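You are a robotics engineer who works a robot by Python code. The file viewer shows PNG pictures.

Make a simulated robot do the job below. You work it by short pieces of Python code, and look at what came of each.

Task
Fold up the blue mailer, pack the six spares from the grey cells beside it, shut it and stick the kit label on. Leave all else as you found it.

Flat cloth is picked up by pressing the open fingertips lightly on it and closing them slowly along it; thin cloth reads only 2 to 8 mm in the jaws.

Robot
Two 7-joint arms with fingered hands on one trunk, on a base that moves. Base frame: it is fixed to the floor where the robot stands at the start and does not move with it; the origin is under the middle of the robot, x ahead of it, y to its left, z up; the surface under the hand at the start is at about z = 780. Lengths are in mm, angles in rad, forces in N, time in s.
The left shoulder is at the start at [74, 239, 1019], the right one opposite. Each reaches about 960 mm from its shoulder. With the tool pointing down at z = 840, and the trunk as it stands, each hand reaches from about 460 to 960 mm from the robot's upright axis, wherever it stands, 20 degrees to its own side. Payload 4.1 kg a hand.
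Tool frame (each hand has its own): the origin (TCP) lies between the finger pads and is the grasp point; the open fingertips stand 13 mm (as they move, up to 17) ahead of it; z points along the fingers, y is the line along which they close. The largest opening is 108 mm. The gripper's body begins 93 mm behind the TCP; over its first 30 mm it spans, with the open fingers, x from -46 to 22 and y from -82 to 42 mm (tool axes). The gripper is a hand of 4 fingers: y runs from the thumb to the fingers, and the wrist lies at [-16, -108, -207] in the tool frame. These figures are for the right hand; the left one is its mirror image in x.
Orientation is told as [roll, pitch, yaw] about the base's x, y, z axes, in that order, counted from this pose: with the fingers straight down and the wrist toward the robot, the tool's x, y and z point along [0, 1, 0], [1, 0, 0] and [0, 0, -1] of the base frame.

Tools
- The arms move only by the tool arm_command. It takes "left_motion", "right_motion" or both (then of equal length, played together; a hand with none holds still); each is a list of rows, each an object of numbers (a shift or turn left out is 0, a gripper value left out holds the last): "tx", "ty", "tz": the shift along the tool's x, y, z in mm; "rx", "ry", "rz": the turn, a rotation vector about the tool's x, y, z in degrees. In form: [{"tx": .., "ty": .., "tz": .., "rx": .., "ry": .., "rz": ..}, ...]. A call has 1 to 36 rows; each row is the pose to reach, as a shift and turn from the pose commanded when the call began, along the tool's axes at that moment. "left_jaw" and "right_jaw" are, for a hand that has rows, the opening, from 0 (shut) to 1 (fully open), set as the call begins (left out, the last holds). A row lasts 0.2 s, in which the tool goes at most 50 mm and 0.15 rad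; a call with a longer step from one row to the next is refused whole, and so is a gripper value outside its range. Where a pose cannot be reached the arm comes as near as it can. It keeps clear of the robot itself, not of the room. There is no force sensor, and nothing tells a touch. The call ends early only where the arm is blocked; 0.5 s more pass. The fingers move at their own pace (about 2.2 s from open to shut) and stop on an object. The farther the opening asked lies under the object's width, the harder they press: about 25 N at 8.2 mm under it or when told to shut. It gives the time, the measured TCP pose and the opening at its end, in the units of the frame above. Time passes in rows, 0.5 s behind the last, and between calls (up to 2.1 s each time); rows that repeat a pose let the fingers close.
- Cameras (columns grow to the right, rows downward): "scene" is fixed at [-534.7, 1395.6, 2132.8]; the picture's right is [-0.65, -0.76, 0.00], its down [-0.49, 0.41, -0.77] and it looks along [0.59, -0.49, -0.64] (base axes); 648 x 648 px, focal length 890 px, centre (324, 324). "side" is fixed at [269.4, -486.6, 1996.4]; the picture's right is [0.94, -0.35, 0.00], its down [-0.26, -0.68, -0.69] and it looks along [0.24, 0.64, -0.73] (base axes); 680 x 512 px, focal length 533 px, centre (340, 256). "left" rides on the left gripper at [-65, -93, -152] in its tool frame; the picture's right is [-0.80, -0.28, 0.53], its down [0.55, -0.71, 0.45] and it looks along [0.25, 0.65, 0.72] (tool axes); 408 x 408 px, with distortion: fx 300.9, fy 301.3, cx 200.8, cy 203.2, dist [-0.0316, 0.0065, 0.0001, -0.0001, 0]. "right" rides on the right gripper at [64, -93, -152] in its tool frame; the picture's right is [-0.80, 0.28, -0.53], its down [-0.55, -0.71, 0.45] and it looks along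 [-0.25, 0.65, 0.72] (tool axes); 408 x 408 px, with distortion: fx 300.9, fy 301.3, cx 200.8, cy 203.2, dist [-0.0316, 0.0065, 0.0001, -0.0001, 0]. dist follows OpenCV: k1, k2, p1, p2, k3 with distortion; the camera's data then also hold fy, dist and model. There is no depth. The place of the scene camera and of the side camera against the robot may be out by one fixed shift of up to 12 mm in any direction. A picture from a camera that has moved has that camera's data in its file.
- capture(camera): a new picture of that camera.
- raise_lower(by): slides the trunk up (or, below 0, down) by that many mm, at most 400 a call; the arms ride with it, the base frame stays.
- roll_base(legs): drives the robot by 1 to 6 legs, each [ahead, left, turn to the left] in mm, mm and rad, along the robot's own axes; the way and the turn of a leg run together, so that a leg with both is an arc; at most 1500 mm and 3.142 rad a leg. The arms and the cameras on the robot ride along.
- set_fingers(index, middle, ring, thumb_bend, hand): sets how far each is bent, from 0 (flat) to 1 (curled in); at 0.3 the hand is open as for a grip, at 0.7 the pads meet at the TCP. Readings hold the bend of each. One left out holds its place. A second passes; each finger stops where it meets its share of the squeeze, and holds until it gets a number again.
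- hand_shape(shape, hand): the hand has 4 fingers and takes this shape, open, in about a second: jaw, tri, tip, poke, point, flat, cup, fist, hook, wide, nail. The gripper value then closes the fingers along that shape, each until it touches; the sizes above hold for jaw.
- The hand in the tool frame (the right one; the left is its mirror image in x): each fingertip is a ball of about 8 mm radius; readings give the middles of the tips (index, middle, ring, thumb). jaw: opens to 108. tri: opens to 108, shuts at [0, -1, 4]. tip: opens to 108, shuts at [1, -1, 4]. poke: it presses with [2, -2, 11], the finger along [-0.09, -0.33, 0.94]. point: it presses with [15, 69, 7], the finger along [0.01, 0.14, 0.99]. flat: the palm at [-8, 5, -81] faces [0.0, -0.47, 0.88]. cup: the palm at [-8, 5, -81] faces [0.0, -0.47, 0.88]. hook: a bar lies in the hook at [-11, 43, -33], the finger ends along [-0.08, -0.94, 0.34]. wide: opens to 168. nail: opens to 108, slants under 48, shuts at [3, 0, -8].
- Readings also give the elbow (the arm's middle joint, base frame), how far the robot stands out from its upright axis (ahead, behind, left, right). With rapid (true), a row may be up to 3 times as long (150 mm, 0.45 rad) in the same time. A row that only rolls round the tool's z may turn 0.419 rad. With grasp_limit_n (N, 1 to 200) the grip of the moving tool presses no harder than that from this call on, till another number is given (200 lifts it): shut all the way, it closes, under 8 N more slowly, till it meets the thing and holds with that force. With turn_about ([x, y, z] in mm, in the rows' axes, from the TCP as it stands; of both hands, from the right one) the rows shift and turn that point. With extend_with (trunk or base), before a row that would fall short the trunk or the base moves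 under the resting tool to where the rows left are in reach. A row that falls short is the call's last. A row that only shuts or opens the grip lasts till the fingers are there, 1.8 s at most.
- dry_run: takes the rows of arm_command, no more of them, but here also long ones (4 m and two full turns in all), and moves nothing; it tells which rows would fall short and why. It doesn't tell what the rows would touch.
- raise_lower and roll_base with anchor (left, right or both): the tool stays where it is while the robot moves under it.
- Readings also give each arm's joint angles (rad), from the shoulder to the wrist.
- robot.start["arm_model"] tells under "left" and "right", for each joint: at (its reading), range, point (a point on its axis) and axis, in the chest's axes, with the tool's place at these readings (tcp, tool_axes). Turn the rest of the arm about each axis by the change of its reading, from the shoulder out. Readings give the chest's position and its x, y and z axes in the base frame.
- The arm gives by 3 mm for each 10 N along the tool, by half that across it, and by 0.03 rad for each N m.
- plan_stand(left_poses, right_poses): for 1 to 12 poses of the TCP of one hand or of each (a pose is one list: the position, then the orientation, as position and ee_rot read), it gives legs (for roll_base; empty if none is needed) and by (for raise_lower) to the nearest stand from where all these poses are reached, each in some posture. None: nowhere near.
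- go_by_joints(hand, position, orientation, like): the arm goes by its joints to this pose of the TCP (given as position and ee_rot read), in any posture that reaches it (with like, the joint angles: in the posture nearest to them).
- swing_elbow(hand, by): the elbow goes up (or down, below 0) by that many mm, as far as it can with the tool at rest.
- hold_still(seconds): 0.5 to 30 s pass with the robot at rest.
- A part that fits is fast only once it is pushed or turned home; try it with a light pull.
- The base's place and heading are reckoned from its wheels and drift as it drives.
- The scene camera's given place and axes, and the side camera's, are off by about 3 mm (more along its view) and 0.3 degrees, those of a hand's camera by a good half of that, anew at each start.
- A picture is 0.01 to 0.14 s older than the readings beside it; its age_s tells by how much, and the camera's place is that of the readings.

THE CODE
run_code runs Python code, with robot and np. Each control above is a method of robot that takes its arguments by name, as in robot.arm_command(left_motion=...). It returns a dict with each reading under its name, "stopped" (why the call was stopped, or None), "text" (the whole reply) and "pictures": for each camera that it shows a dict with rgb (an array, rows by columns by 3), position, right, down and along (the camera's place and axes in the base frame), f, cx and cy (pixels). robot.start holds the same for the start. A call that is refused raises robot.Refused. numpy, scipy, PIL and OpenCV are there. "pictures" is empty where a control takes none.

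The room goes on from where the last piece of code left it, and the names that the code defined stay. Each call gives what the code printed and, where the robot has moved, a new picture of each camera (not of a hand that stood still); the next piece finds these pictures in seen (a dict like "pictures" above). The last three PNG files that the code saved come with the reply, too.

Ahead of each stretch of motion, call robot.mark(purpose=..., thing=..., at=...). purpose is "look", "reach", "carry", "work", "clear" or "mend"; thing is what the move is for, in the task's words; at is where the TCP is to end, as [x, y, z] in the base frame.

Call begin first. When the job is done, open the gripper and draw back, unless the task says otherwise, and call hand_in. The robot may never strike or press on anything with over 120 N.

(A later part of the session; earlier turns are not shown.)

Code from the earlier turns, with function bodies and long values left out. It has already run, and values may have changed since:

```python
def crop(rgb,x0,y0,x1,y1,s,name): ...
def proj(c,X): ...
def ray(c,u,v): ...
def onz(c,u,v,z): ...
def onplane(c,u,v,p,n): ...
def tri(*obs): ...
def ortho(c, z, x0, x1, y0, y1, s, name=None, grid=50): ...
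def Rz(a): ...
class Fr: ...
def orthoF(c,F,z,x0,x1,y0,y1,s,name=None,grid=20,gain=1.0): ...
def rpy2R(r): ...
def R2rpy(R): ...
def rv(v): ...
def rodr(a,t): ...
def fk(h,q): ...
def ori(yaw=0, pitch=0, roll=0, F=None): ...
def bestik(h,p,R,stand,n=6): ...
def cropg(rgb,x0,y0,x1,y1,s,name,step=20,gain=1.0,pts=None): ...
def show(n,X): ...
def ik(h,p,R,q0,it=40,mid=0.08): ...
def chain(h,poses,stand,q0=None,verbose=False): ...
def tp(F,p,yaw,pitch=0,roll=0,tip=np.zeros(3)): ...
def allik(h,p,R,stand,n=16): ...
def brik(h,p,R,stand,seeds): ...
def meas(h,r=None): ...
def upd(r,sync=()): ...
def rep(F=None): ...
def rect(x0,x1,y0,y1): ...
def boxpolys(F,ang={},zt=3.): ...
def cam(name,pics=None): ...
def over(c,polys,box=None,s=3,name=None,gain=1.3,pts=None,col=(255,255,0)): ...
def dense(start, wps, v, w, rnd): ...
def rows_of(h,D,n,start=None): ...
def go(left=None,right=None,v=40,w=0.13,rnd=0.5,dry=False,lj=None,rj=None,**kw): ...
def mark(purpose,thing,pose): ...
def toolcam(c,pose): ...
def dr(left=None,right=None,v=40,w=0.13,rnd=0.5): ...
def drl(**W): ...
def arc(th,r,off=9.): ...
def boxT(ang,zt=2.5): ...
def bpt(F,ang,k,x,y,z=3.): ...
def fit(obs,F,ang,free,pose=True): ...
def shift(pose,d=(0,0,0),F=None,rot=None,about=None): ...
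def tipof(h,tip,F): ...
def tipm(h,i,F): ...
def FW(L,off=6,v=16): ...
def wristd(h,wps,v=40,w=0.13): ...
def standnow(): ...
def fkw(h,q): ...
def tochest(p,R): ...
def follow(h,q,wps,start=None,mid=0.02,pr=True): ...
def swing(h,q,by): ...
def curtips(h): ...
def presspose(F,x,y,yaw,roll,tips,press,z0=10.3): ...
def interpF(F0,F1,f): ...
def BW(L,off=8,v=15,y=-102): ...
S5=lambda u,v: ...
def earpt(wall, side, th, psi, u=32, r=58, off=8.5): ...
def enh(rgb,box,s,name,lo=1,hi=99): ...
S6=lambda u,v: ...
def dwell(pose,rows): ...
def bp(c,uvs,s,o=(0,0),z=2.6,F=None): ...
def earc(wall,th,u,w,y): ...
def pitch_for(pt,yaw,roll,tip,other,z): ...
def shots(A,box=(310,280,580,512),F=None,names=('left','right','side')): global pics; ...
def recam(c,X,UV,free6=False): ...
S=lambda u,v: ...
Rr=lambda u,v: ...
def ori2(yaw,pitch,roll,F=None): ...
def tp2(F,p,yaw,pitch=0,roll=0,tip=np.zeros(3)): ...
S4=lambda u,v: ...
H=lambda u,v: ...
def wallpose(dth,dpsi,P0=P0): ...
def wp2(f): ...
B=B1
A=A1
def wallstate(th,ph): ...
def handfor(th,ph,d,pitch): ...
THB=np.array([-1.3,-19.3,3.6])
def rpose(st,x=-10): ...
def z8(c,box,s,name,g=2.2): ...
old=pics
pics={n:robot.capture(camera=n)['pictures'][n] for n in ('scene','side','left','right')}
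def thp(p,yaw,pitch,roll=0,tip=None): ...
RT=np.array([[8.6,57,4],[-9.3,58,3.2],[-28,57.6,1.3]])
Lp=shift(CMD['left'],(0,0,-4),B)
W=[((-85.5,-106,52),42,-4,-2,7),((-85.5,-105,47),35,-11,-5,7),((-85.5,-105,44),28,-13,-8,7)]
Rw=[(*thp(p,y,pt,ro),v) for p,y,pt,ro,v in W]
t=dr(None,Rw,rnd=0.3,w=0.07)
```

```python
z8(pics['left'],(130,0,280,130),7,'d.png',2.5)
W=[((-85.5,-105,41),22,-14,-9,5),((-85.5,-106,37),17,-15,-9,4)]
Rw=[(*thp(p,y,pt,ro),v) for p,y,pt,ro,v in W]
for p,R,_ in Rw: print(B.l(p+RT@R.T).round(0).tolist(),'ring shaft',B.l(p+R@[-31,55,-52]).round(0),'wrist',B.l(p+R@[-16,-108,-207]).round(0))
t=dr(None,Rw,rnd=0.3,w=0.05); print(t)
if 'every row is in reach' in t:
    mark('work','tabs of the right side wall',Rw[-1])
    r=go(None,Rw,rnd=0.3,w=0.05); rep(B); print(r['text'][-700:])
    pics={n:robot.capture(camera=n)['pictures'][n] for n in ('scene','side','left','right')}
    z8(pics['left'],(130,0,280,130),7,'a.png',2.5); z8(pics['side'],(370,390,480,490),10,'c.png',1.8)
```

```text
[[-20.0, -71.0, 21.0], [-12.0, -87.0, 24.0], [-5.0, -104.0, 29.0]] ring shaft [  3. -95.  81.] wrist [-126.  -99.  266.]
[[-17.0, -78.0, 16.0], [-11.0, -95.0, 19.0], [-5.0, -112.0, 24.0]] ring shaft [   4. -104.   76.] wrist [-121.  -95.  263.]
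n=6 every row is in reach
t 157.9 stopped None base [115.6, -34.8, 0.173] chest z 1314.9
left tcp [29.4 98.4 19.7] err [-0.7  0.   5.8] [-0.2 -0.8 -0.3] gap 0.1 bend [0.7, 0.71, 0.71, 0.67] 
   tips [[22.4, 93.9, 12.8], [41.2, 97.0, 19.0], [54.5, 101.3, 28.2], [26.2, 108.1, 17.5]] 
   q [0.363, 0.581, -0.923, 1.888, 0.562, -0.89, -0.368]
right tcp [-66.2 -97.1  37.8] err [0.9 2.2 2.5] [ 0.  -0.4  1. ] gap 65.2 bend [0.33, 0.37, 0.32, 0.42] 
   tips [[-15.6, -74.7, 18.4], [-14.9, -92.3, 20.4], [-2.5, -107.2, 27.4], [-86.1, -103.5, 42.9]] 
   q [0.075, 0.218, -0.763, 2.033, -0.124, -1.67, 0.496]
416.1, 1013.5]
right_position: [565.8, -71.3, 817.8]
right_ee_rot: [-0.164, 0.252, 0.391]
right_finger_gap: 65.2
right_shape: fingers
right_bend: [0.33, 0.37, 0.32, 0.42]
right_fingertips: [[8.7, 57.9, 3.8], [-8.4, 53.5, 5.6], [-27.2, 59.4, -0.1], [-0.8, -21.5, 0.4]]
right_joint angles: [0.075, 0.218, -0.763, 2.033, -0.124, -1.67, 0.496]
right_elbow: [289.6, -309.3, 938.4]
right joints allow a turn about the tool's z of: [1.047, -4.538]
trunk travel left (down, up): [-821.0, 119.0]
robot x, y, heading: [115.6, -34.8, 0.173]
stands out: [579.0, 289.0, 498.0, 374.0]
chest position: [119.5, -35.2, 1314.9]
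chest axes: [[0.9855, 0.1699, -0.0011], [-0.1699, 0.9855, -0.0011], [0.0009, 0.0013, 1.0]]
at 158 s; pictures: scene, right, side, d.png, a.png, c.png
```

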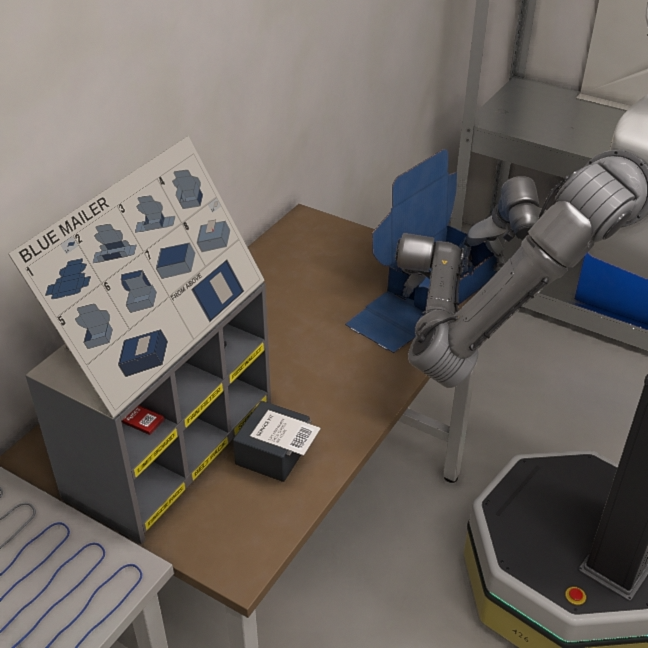

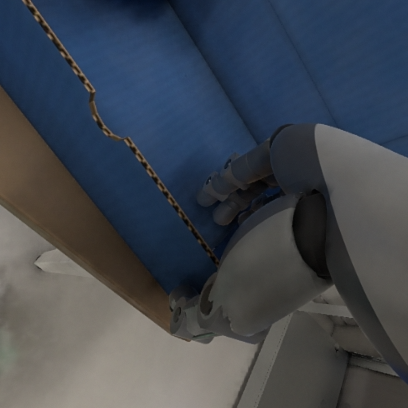

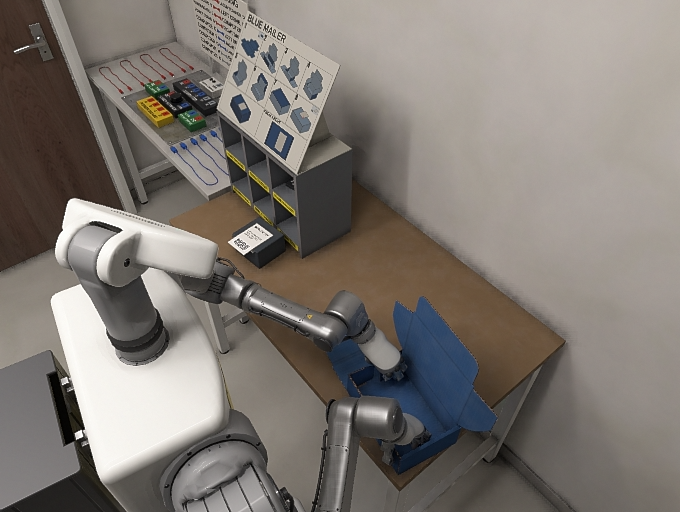

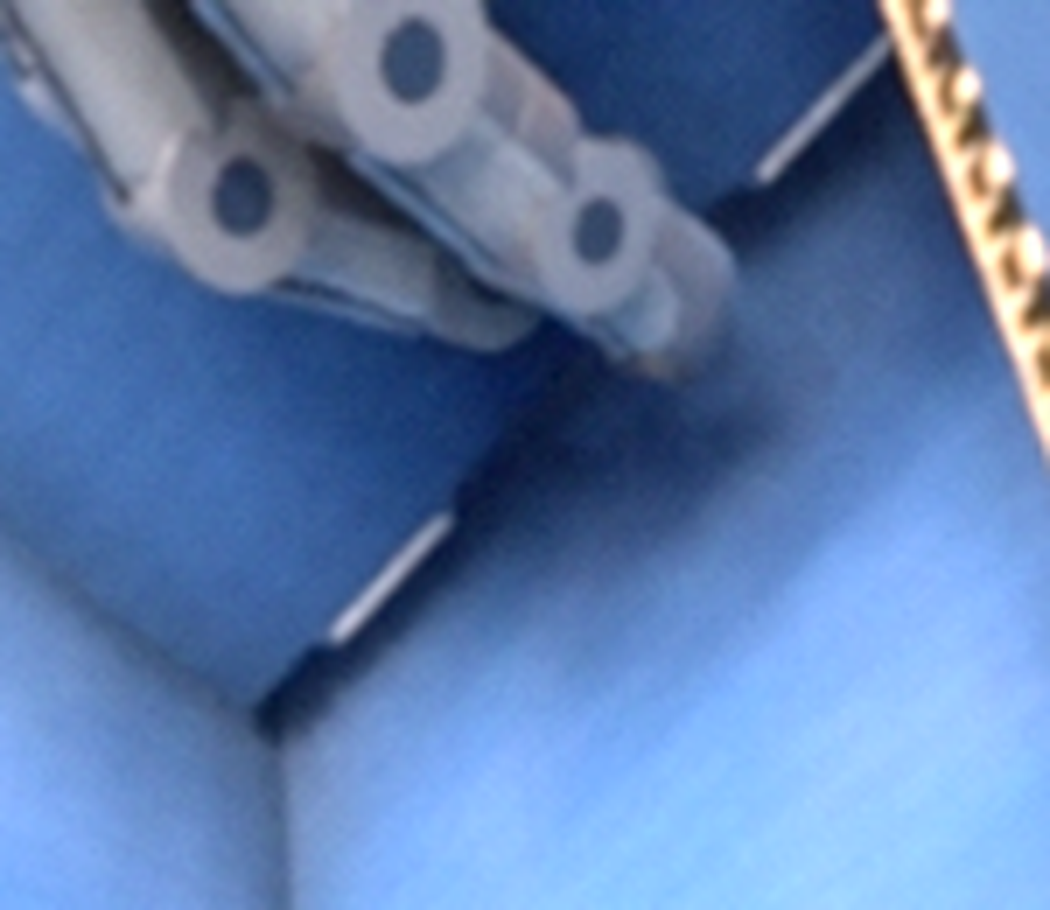

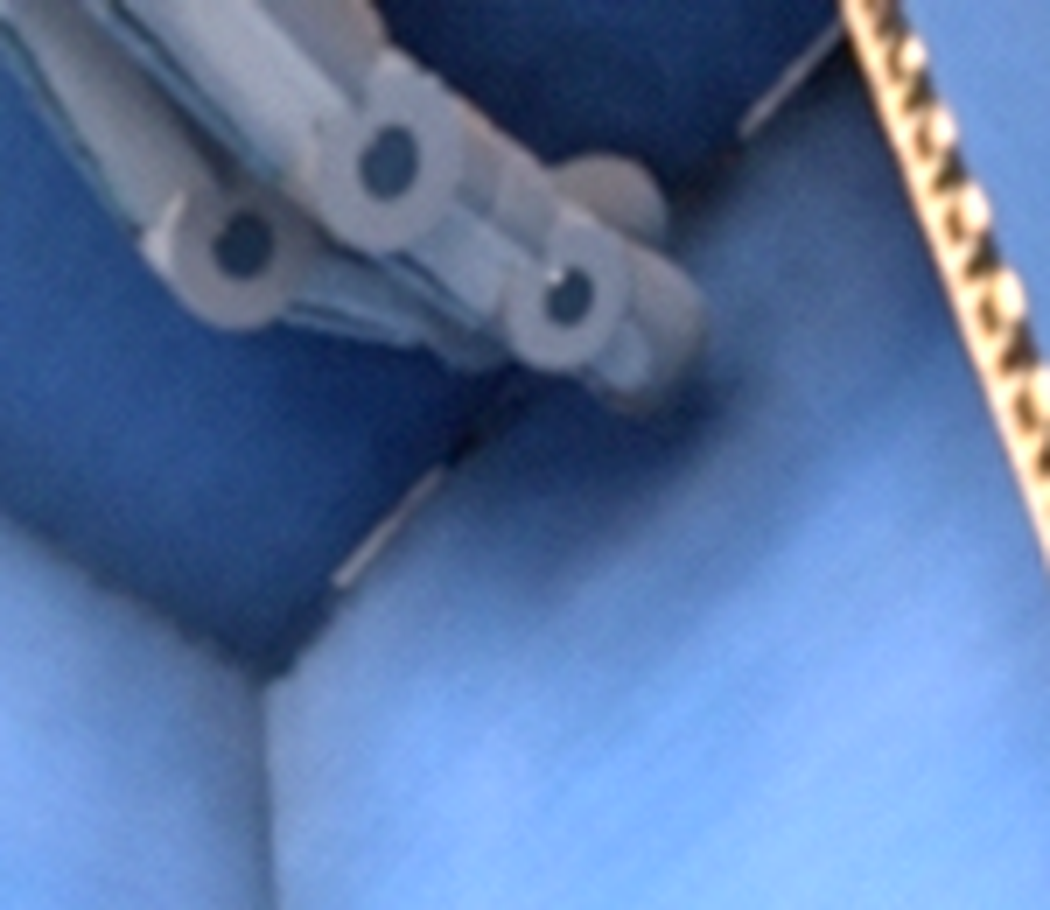

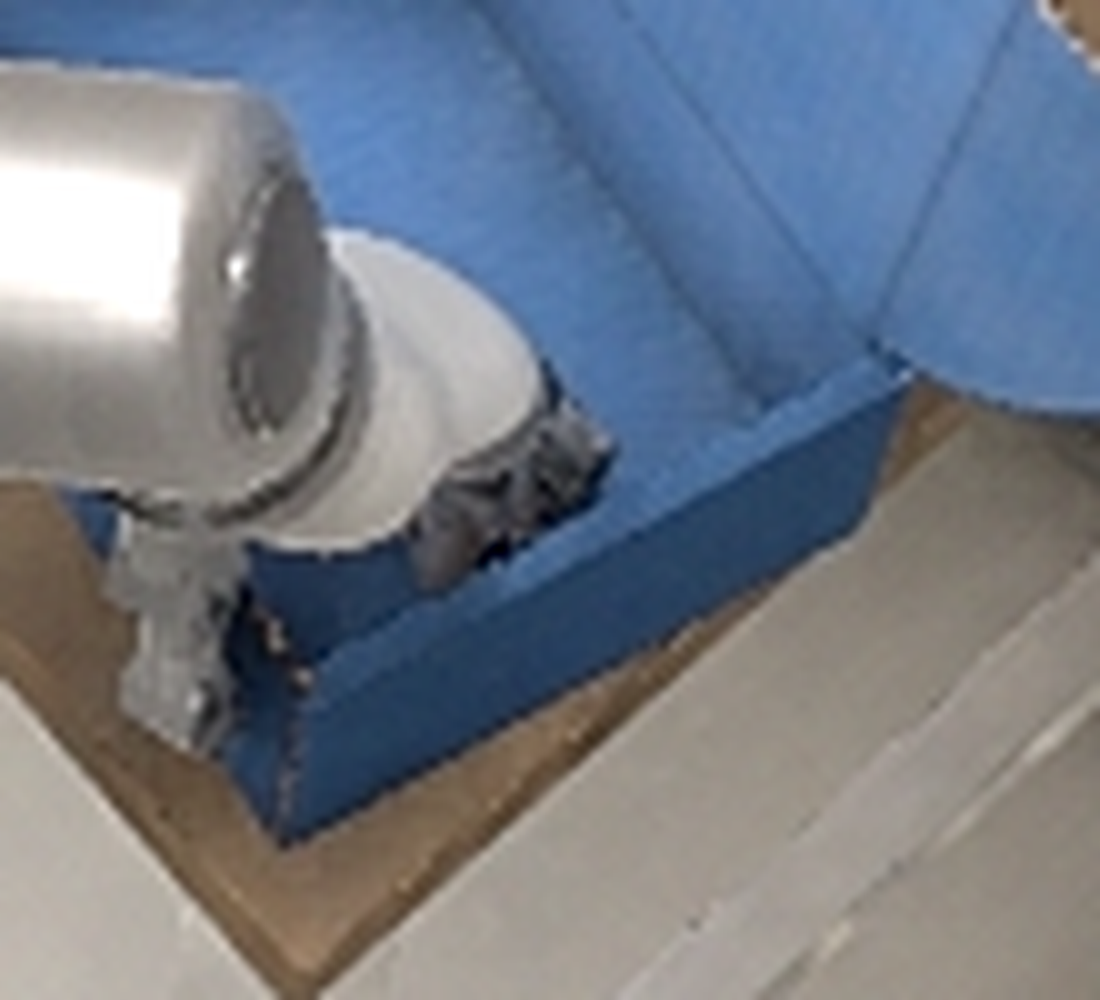

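```python
print(r['text']); print([k for k in r.keys()])
cl=cam('left',pics);cr=cam('right',pics);cs=cam('side',pics)
z8(cl,(155,50,215,110),18,'a.png',2.8)
over(cs,boxpolys(B,dict(A,spR=90,inR=90,outR=90)),(330,280,510,490),5,'c.png');
```

```text
clock: 157.9
left_position: [637.5, 134.2, 799.7]
left_ee_rot: [0.307, -0.016, -1.163]
left_finger_gap: 0.1
left_shape: jaw
left_bend: [0.7, 0.71, 0.71, 0.67]
left_fingertips: [[-9.8, 2.2, 4.2], [10.1, 4.7, 4.0], [26.2, 4.5, -0.5], [-1.0, -10.2, 1.8]]
left_joint angles: [0.363, 0.581, -0.923, 1.888, 0.562, -0.89, -0.368]
left_elbow: [270.9, 416.1, 1013.5]
right_position: [565.8, -71.3, 817.8]
right_ee_rot: [-0.164, 0.252, 0.391]
right_finger_gap: 65.2
right_shape: fingers
right_bend: [0.33, 0.37, 0.32, 0.42]
right_fingertips: [[8.7, 57.9, 3.8], [-8.4, 53.5, 5.6], [-27.2, 59.4, -0.1], [-0.8, -21.5, 0.4]]
right_joint angles: [0.075, 0.218, -0.763, 2.033, -0.124, -1.67, 0.496]
right_elbow: [289.6, -309.3, 938.4]
right joints allow a turn about the tool's z of: [1.047, -4.538]
trunk travel left (down, up): [-821.0, 119.0]
robot x, y, heading: [115.6, -34.8, 0.173]
stands out: [579.0, 289.0, 498.0, 374.0]
chest position: [119.5, -35.2, 1314.9]
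chest axes: [[0.9855, 0.1699, -0.0011], [-0.1699, 0.9855, -0.0011], [0.0009, 0.0013, 1.0]]
['stopped', 'text', 'clock', 'left_position', 'left_ee_rot', 'left_finger_gap', 'left_shape', 'left_bend', 'left_fingertips', 'left_joint angles', 'left_elbow', 'right_position', 'right_ee_rot', 'right_finger_gap', 'right_shape', 'right_bend', 'right_fingertips', 'right_joint angles', 'right_elbow', "right joints allow a turn about the tool's z of", 'trunk travel left (down, up)', 'robot x, y, heading', 'stands out', 'chest position', 'chest axes', 'pictures']
at 158 s; pictures: a.png, c.png
```

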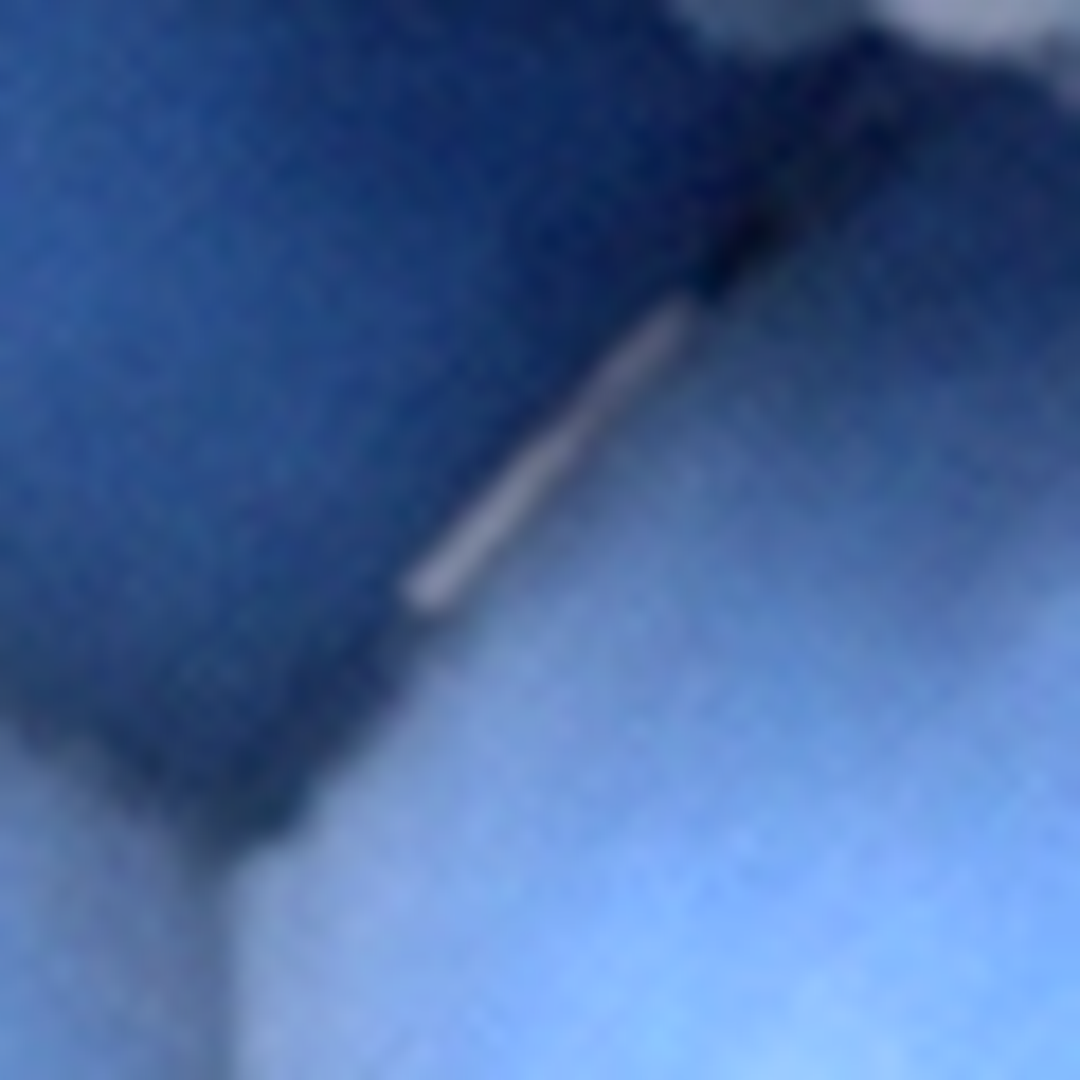

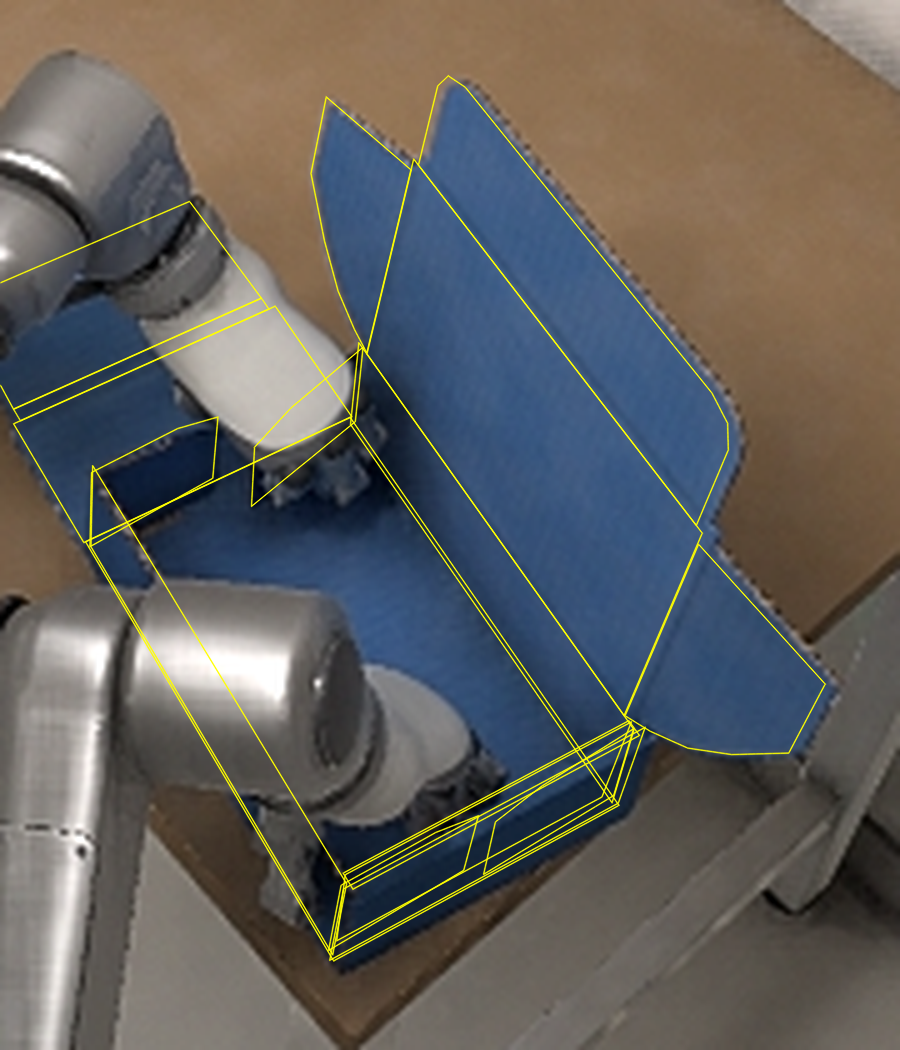

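```python
Rw=[(*thp((-84.5,-106,40),27,-14,-9),5)]
for p,R,_ in Rw: print(B.l(p+RT@R.T).round(0).tolist())
mark('work','tabs of the right side wall',Rw[-1])
r=go(None,Rw,rnd=0.2,w=0.06); rep(B)
pics={n:robot.capture(camera=n)['pictures'][n] for n in ('scene','side','left','right')}
z8(pics['left'],(130,0,280,130),7,'a.png',2.5); z8(pics['left'],(155,50,215,110),18,'b.png',2.8); z8(pics['side'],(370,390,480,490),10,'c.png',1.8)
```

```text
[[-22.0, -66.0, 20.0], [-13.0, -81.0, 23.0], [-4.0, -98.0, 28.0]]
t 159.5 stopped None base [115.5, -34.8, 0.173] chest z 1314.2
left tcp [28.4 97.7 21.2] err [-1.7 -0.7  7.3] [-0.1 -0.6 -0.4] gap 0.1 bend [0.7, 0.71, 0.71, 0.67] 
   tips [[22.4, 93.1, 15.0], [40.2, 96.2, 20.5], [53.5, 100.5, 29.6], [25.2, 107.9, 18.0]] 
   q [0.365, 0.581, -0.923, 1.888, 0.564, -0.89, -0.37]
right tcp [-67.9 -96.5  40.3] err [-0.3 -0.3  1.7] [-0.2 -0.1  0.2] gap 66.5 bend [0.33, 0.37, 0.3, 0.53] 
   tips [[-21.3, -66.1, 21.5], [-17.8, -83.3, 23.5], [-0.4, -95.9, 29.3], [-87.2, -106.8, 46.0]] 
   q [0.086, 0.269, -0.787, 2.068, -0.056, -1.621, 0.391]
at 160 s; pictures: scene, right, side, a.png, b.png, c.png
```

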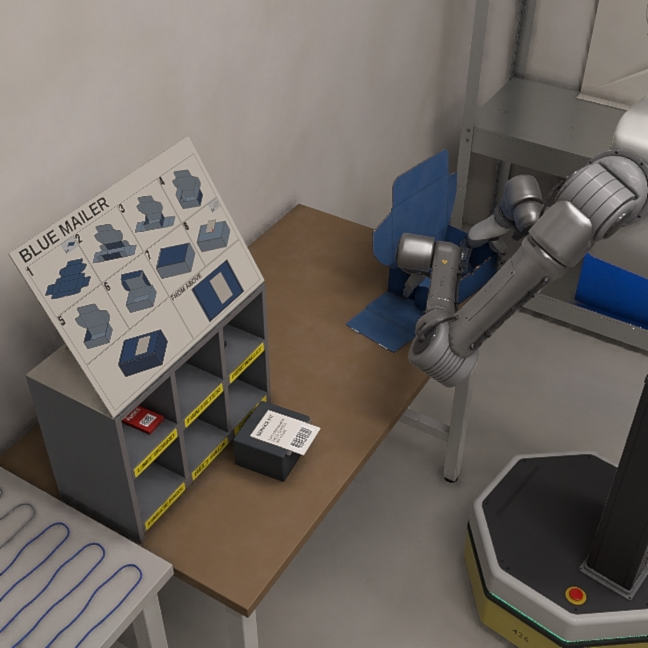

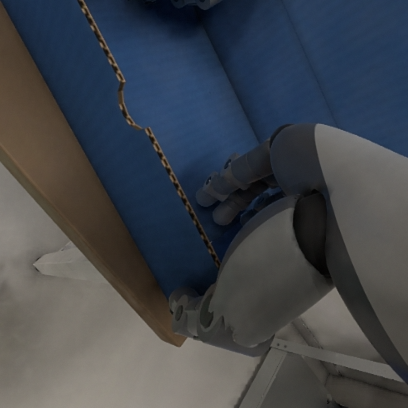

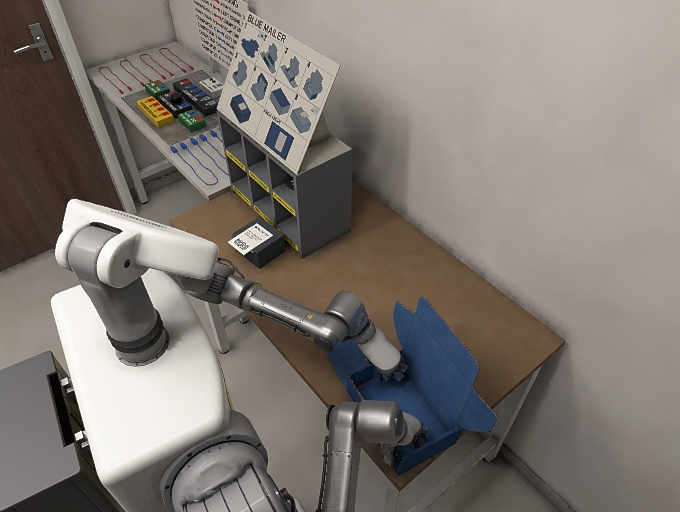

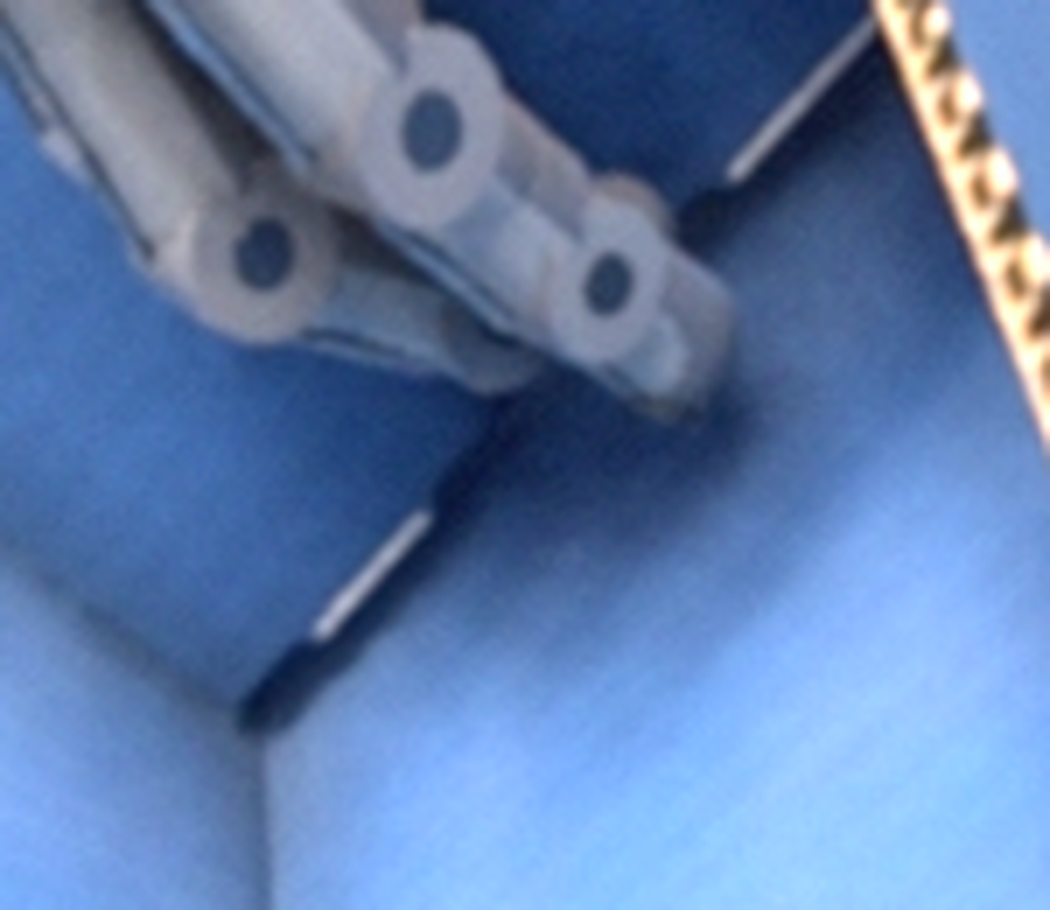

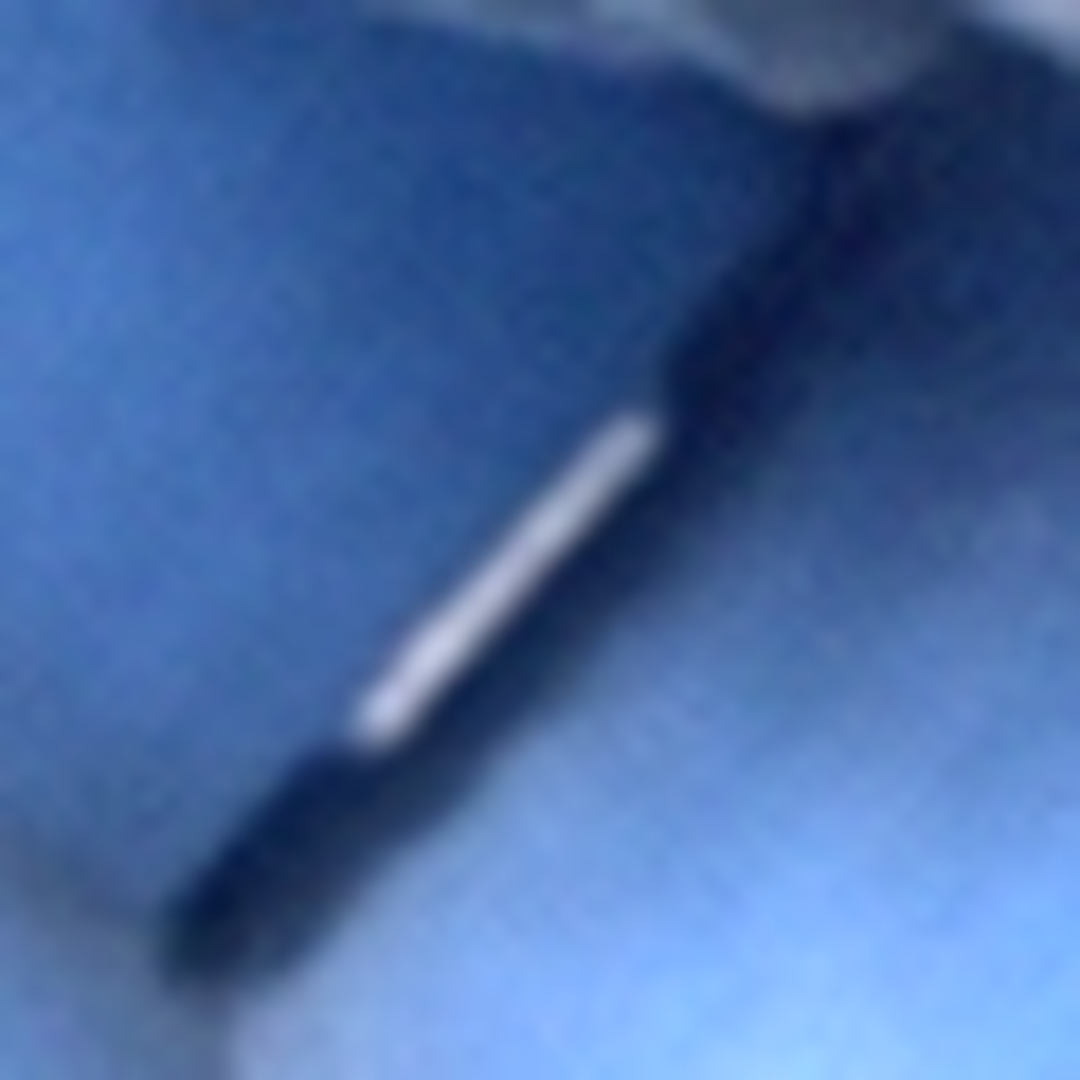

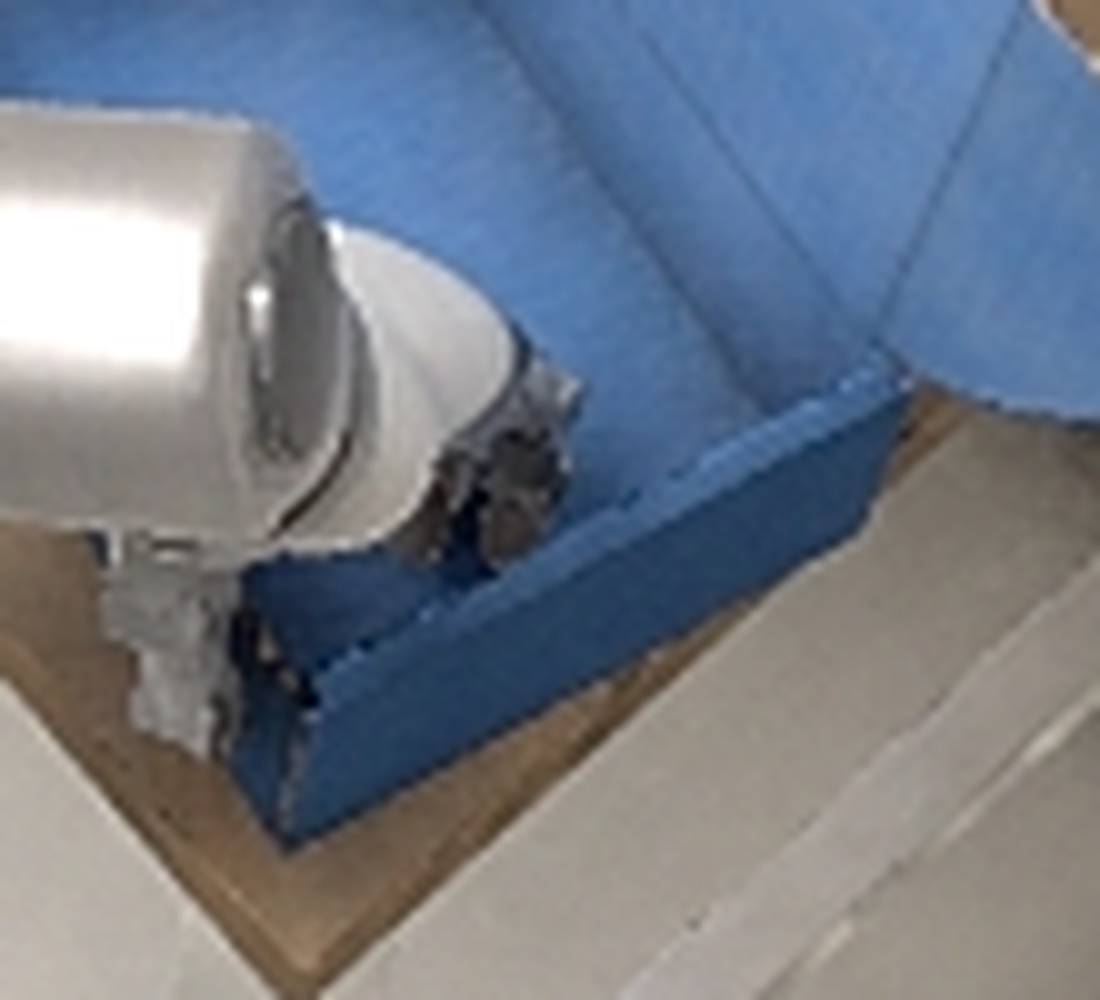

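```python
cl=cam('left',pics);cr=cam('right',pics);cs=cam('side',pics)
z8(cs,(340,280,510,490),6,'c.png',1.6); z8(cl,(0,0,408,408),3,'a.png',1.8); z8(cam('left',old),(0,0,408,408),3,'b.png',1.8)
```

```text
at 160 s; pictures: c.png, a.png, b.png
```

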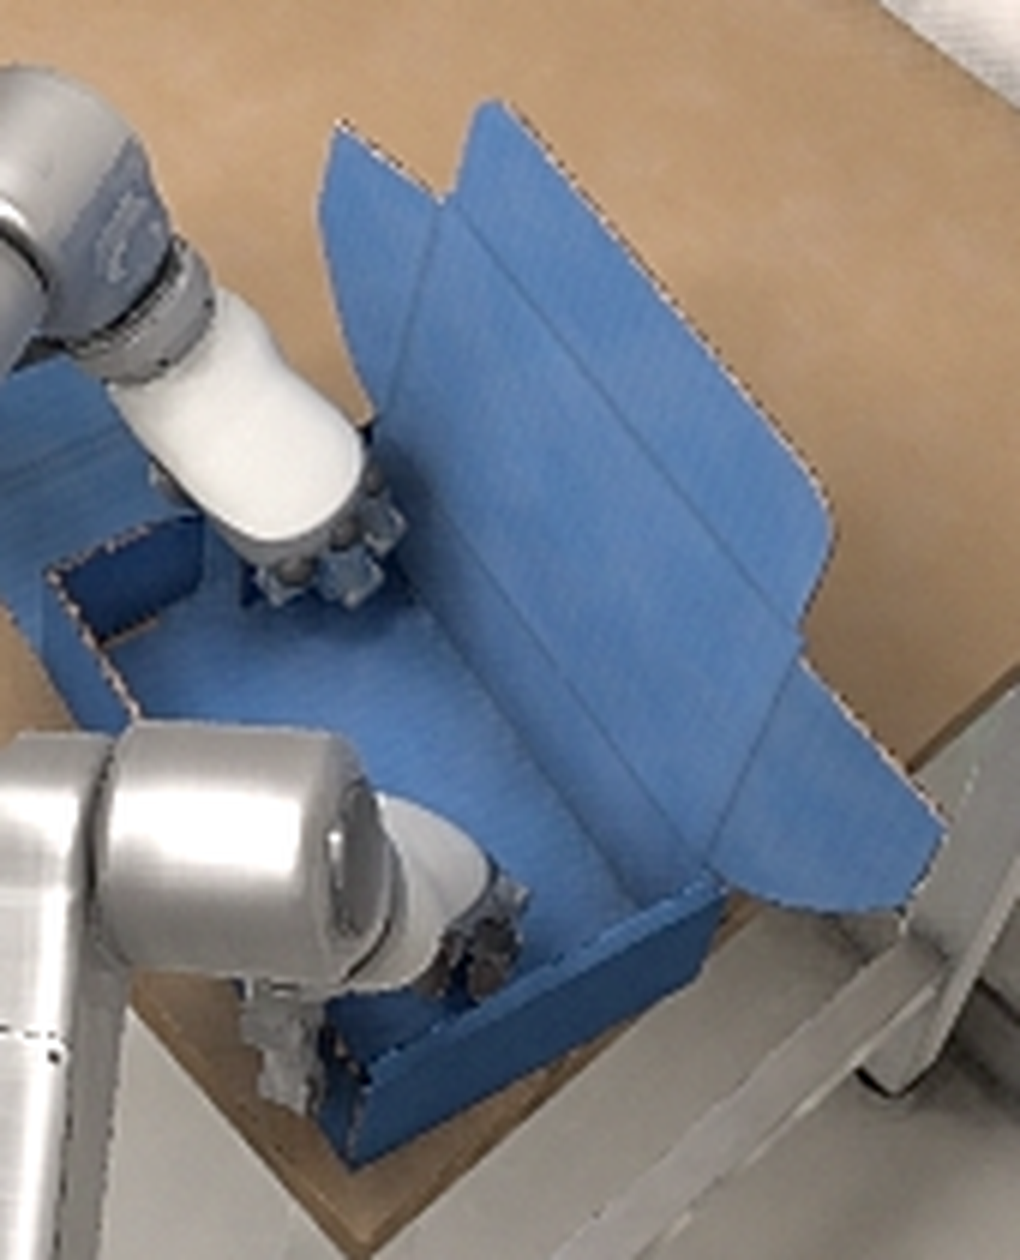

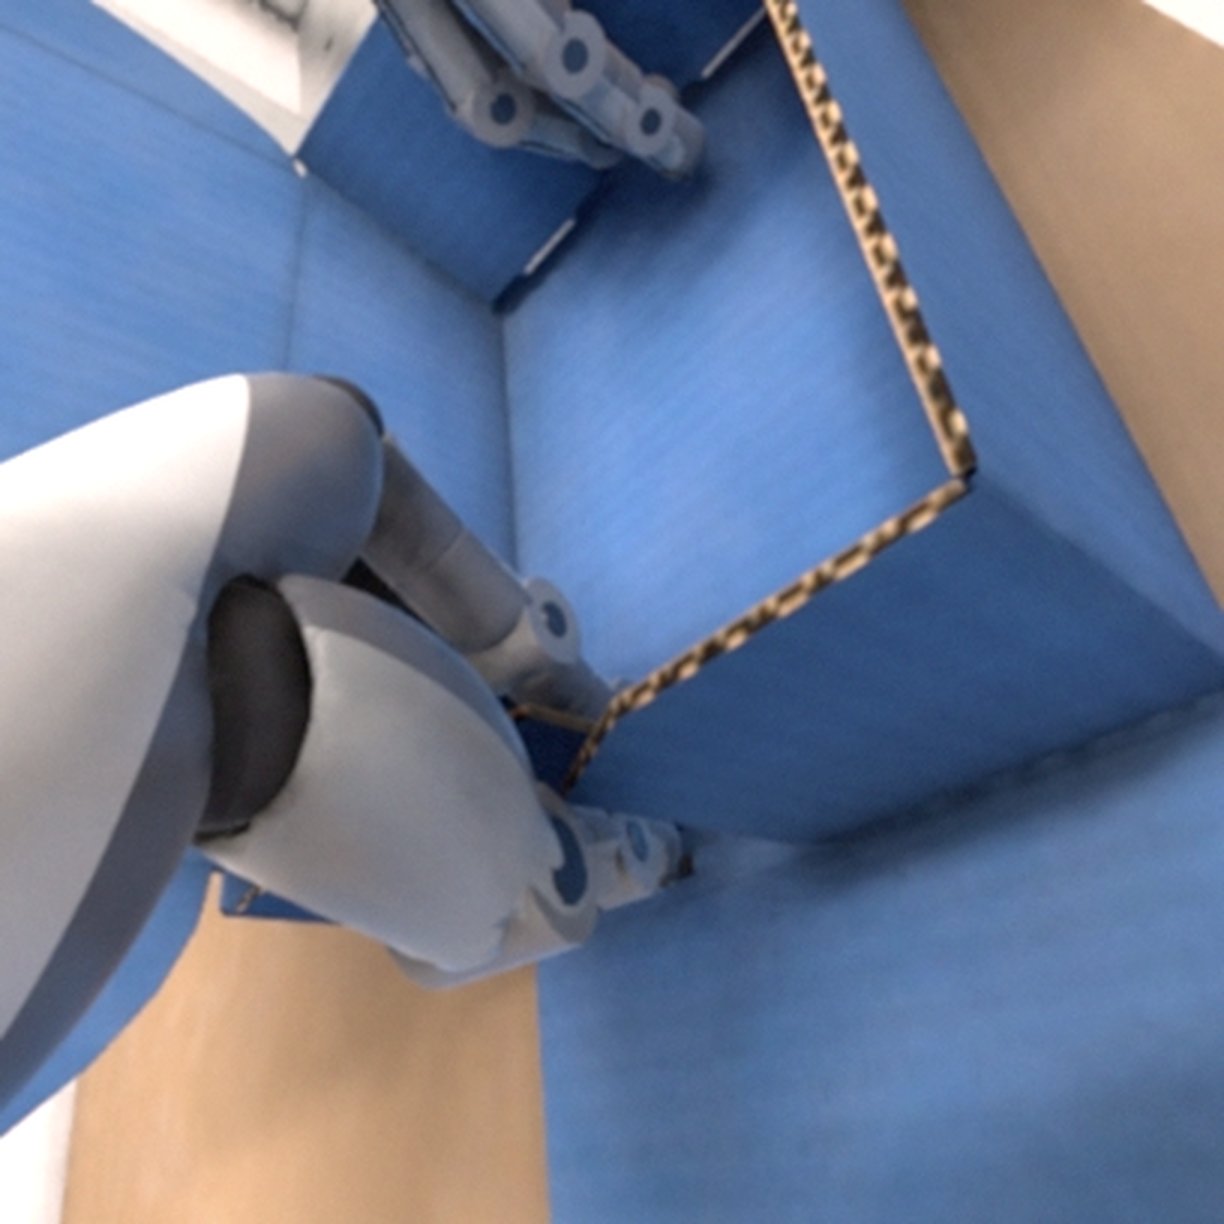

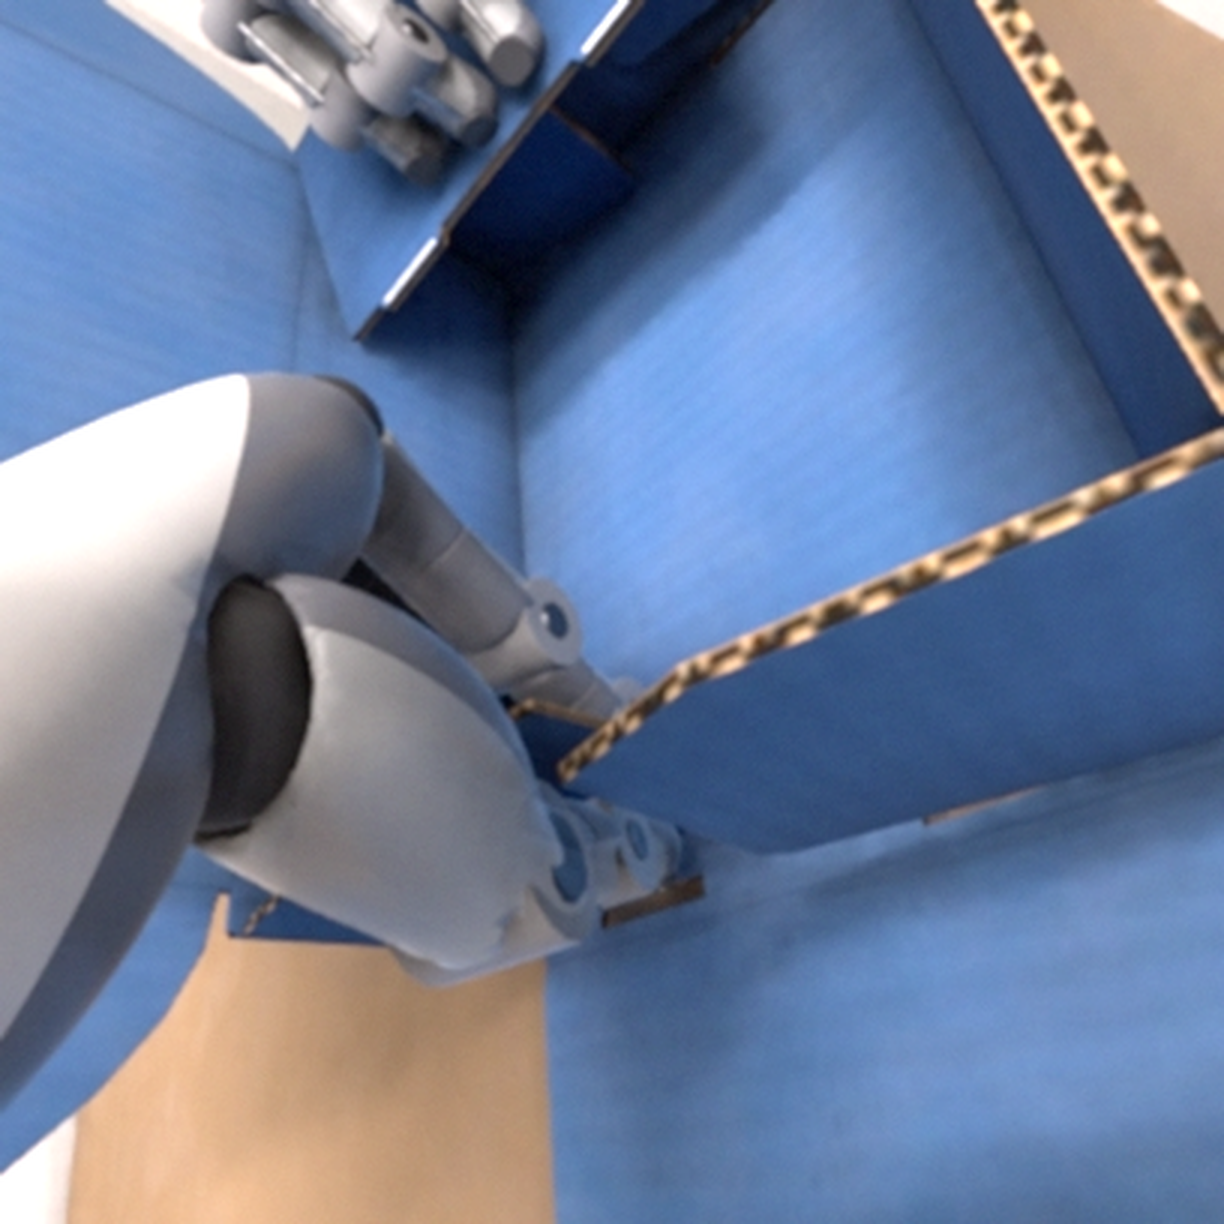

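```python
S6=lambda u,v:(340+u/6,280+v/6)
obs=[(cs,'outR',(-80,-119.5,0),S6(353,1168)),(cs,'outR',(80,-119.5,0),S6(698,972)),(cs,'lid',(312,109),S6(441,203)),(cs,'lid',(312,-109),S6(803,652)),(cs,'flL',(282,178.5),S6(341,123)),(cs,'front',(-157,116.5,1.3),S6(52,573)),(cs,'lid',(157.5,-109),S6(708,862)),(cs,'outR',(80,-198,0),S6(727,893))]
A.update(outR=88,spR=70,inR=100)
B1,A1=fit(obs,B,A,['front','back','lid'])
print(B.l(B1.w([0,-119.5,0])),B.l(B1.w([0,119.5,0])))
tl=toolcam(cl,meas('left')); tr=toolcam(cr,meas('right'))
def onx(c,u,v,x): d=ray(c,u,v); return (c['position']+d*(x-c['position'][0])/d[0]).round(1)
print('closed PIP',onx(tl,461/2.5,514/2.5,-19),'DIP',onx(tl,530/2.5,591/2.5,-18),'thumb MCP',onx(tl,475/2.5,712/2.5,-13),'IP',onx(tl,532/2.5,700/2.5,-11))
print('0.33 PIP',onx(tr,572/2.5,408/2.5,19),'DIP',onx(tr,523/2.5,450/2.5,18))
print(np.linalg.norm(onx(tl,461/2.5,514/2.5,-19)-onx(tl,530/2.5,591/2.5,-18)),np.linalg.norm(onx(tr,572/2.5,408/2.5,19)-onx(tr,523/2.5,450/2.5,18)))
```

```text
Fr(621.8,27.7,7.29,780.0) {'front': 89.1, 'efL': 85.9, 'efR': 92.0, 'back': 89.2, 'flR': -16.8, 'lid': -1.6, 'ebR': 88.1, 'flL': 0.0, 'ebL': 103.0, 'tuck': 0.0, 'outR': 88.0, 'spR': 70.0, 'inR': 100.0} res [-0.1, 0.6, -0.1, 1.5, 0.8, -1.2, -1.6, -1.2, -0.6, 0.0, -0.1, -0.1, 0.1, 0.0, 2.0, 0.1]
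[   2.10824091 -124.90654844    0.        ] [  0.23622793 114.08612      0.        ]
closed PIP [-19.    5.7 -47.5] DIP [-18.   -1.9 -23.5] thumb MCP [-13.  -37.4 -54. ] IP [-11.  -25.6 -25.9]
0.33 PIP [ 19.   52.4 -35.2] DIP [18.  57.1 -9.5]
25.19444383192453 26.145362877573533
at 160 s; pictures: none, as the robot has not moved
```

```python
B=B1;A=A1
print(tipof('right',THB,B),tipof('right',RT[2],B))
Rw=[(*thp((-86,-82,44),12,-8,-9),8)]
RC=np.array([[8.6,13,4.5],[-9.5,13,4.3],[-28,13,0.3]])
for p,R,_ in Rw: print(B.l(p+RT@R.T).round(0).tolist(),B.l(p+RC@R.T).round(0).tolist())
t=dr(None,Rw,rnd=0.2,w=0.08); print(t)
if 'every row is in reach' in t:
    mark('work','right side wall of the blue mailer',Rw[-1])
    r=go(None,Rw,rnd=0.2,w=0.08,grasp_limit_n=200)
    r=upd(robot.set_fingers(index=0.66,middle=0.66,ring=0.66,hand='right')); print(r['right_fingertips'])
    r=upd(robot.set_fingers(thumb_bend=0.3,hand='right')); print(r['right_fingertips']); rep(B)
    shots(A,box=(330,260,600,512),names=('right','left','side'))
```

```text
[-86.45749498 -99.91565601  40.        ] [ -6.28062159 -92.19496669  28.0062545 ]
[[-14.0, -58.0, 32.0], [-9.0, -75.0, 35.0], [-5.0, -93.0, 40.0]] [[-57.0, -67.0, 37.0], [-53.0, -84.0, 40.0], [-49.0, -101.0, 47.0]]
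n=5 every row is in reach
[[8.8, 14.9, 4.6], [-10.3, 17.8, 5.9], [-27.6, 50.2, 1.1], [-1.2, -23.1, -1.1]]
[[8.7, 12.9, 3.4], [-10.7, 14.2, 4.4], [-26.7, 51.3, 0.6], [-6.3, -49.1, 4.3]]
t 164.0 stopped None base [115.6, -34.8, 0.173] chest z 1313.8
left tcp [ 28.3 103.3  21.1] err [-1.5 -0.3  7.2] [-0.1 -0.6 -0.4] gap 0.1 bend [0.7, 0.71, 0.71, 0.67] 
   tips [[21.2, 99.2, 14.3], [40.1, 101.8, 20.4], [53.4, 105.9, 29.5], [24.7, 114.2, 18.6]] 
   q [0.365, 0.583, -0.923, 1.89, 0.565, -0.89, -0.368]
right tcp [-68.  -75.7  45.4] err [-0.9  0.8  0.7] [ 0.1 -0.1  0. ] gap 48.0 bend [0.67, 0.66, 0.38, 0.34] 
   tips [[-57.5, -65.5, 39.0], [-52.4, -84.2, 40.8], [-12.6, -92.1, 42.0], [-114.9, -91.6, 48.8]] 
   q [0.068, 0.237, -0.843, 2.051, -0.237, -1.62, 0.648]
at 164 s; pictures: scene, right, side, a.png, b.png, c.png
```

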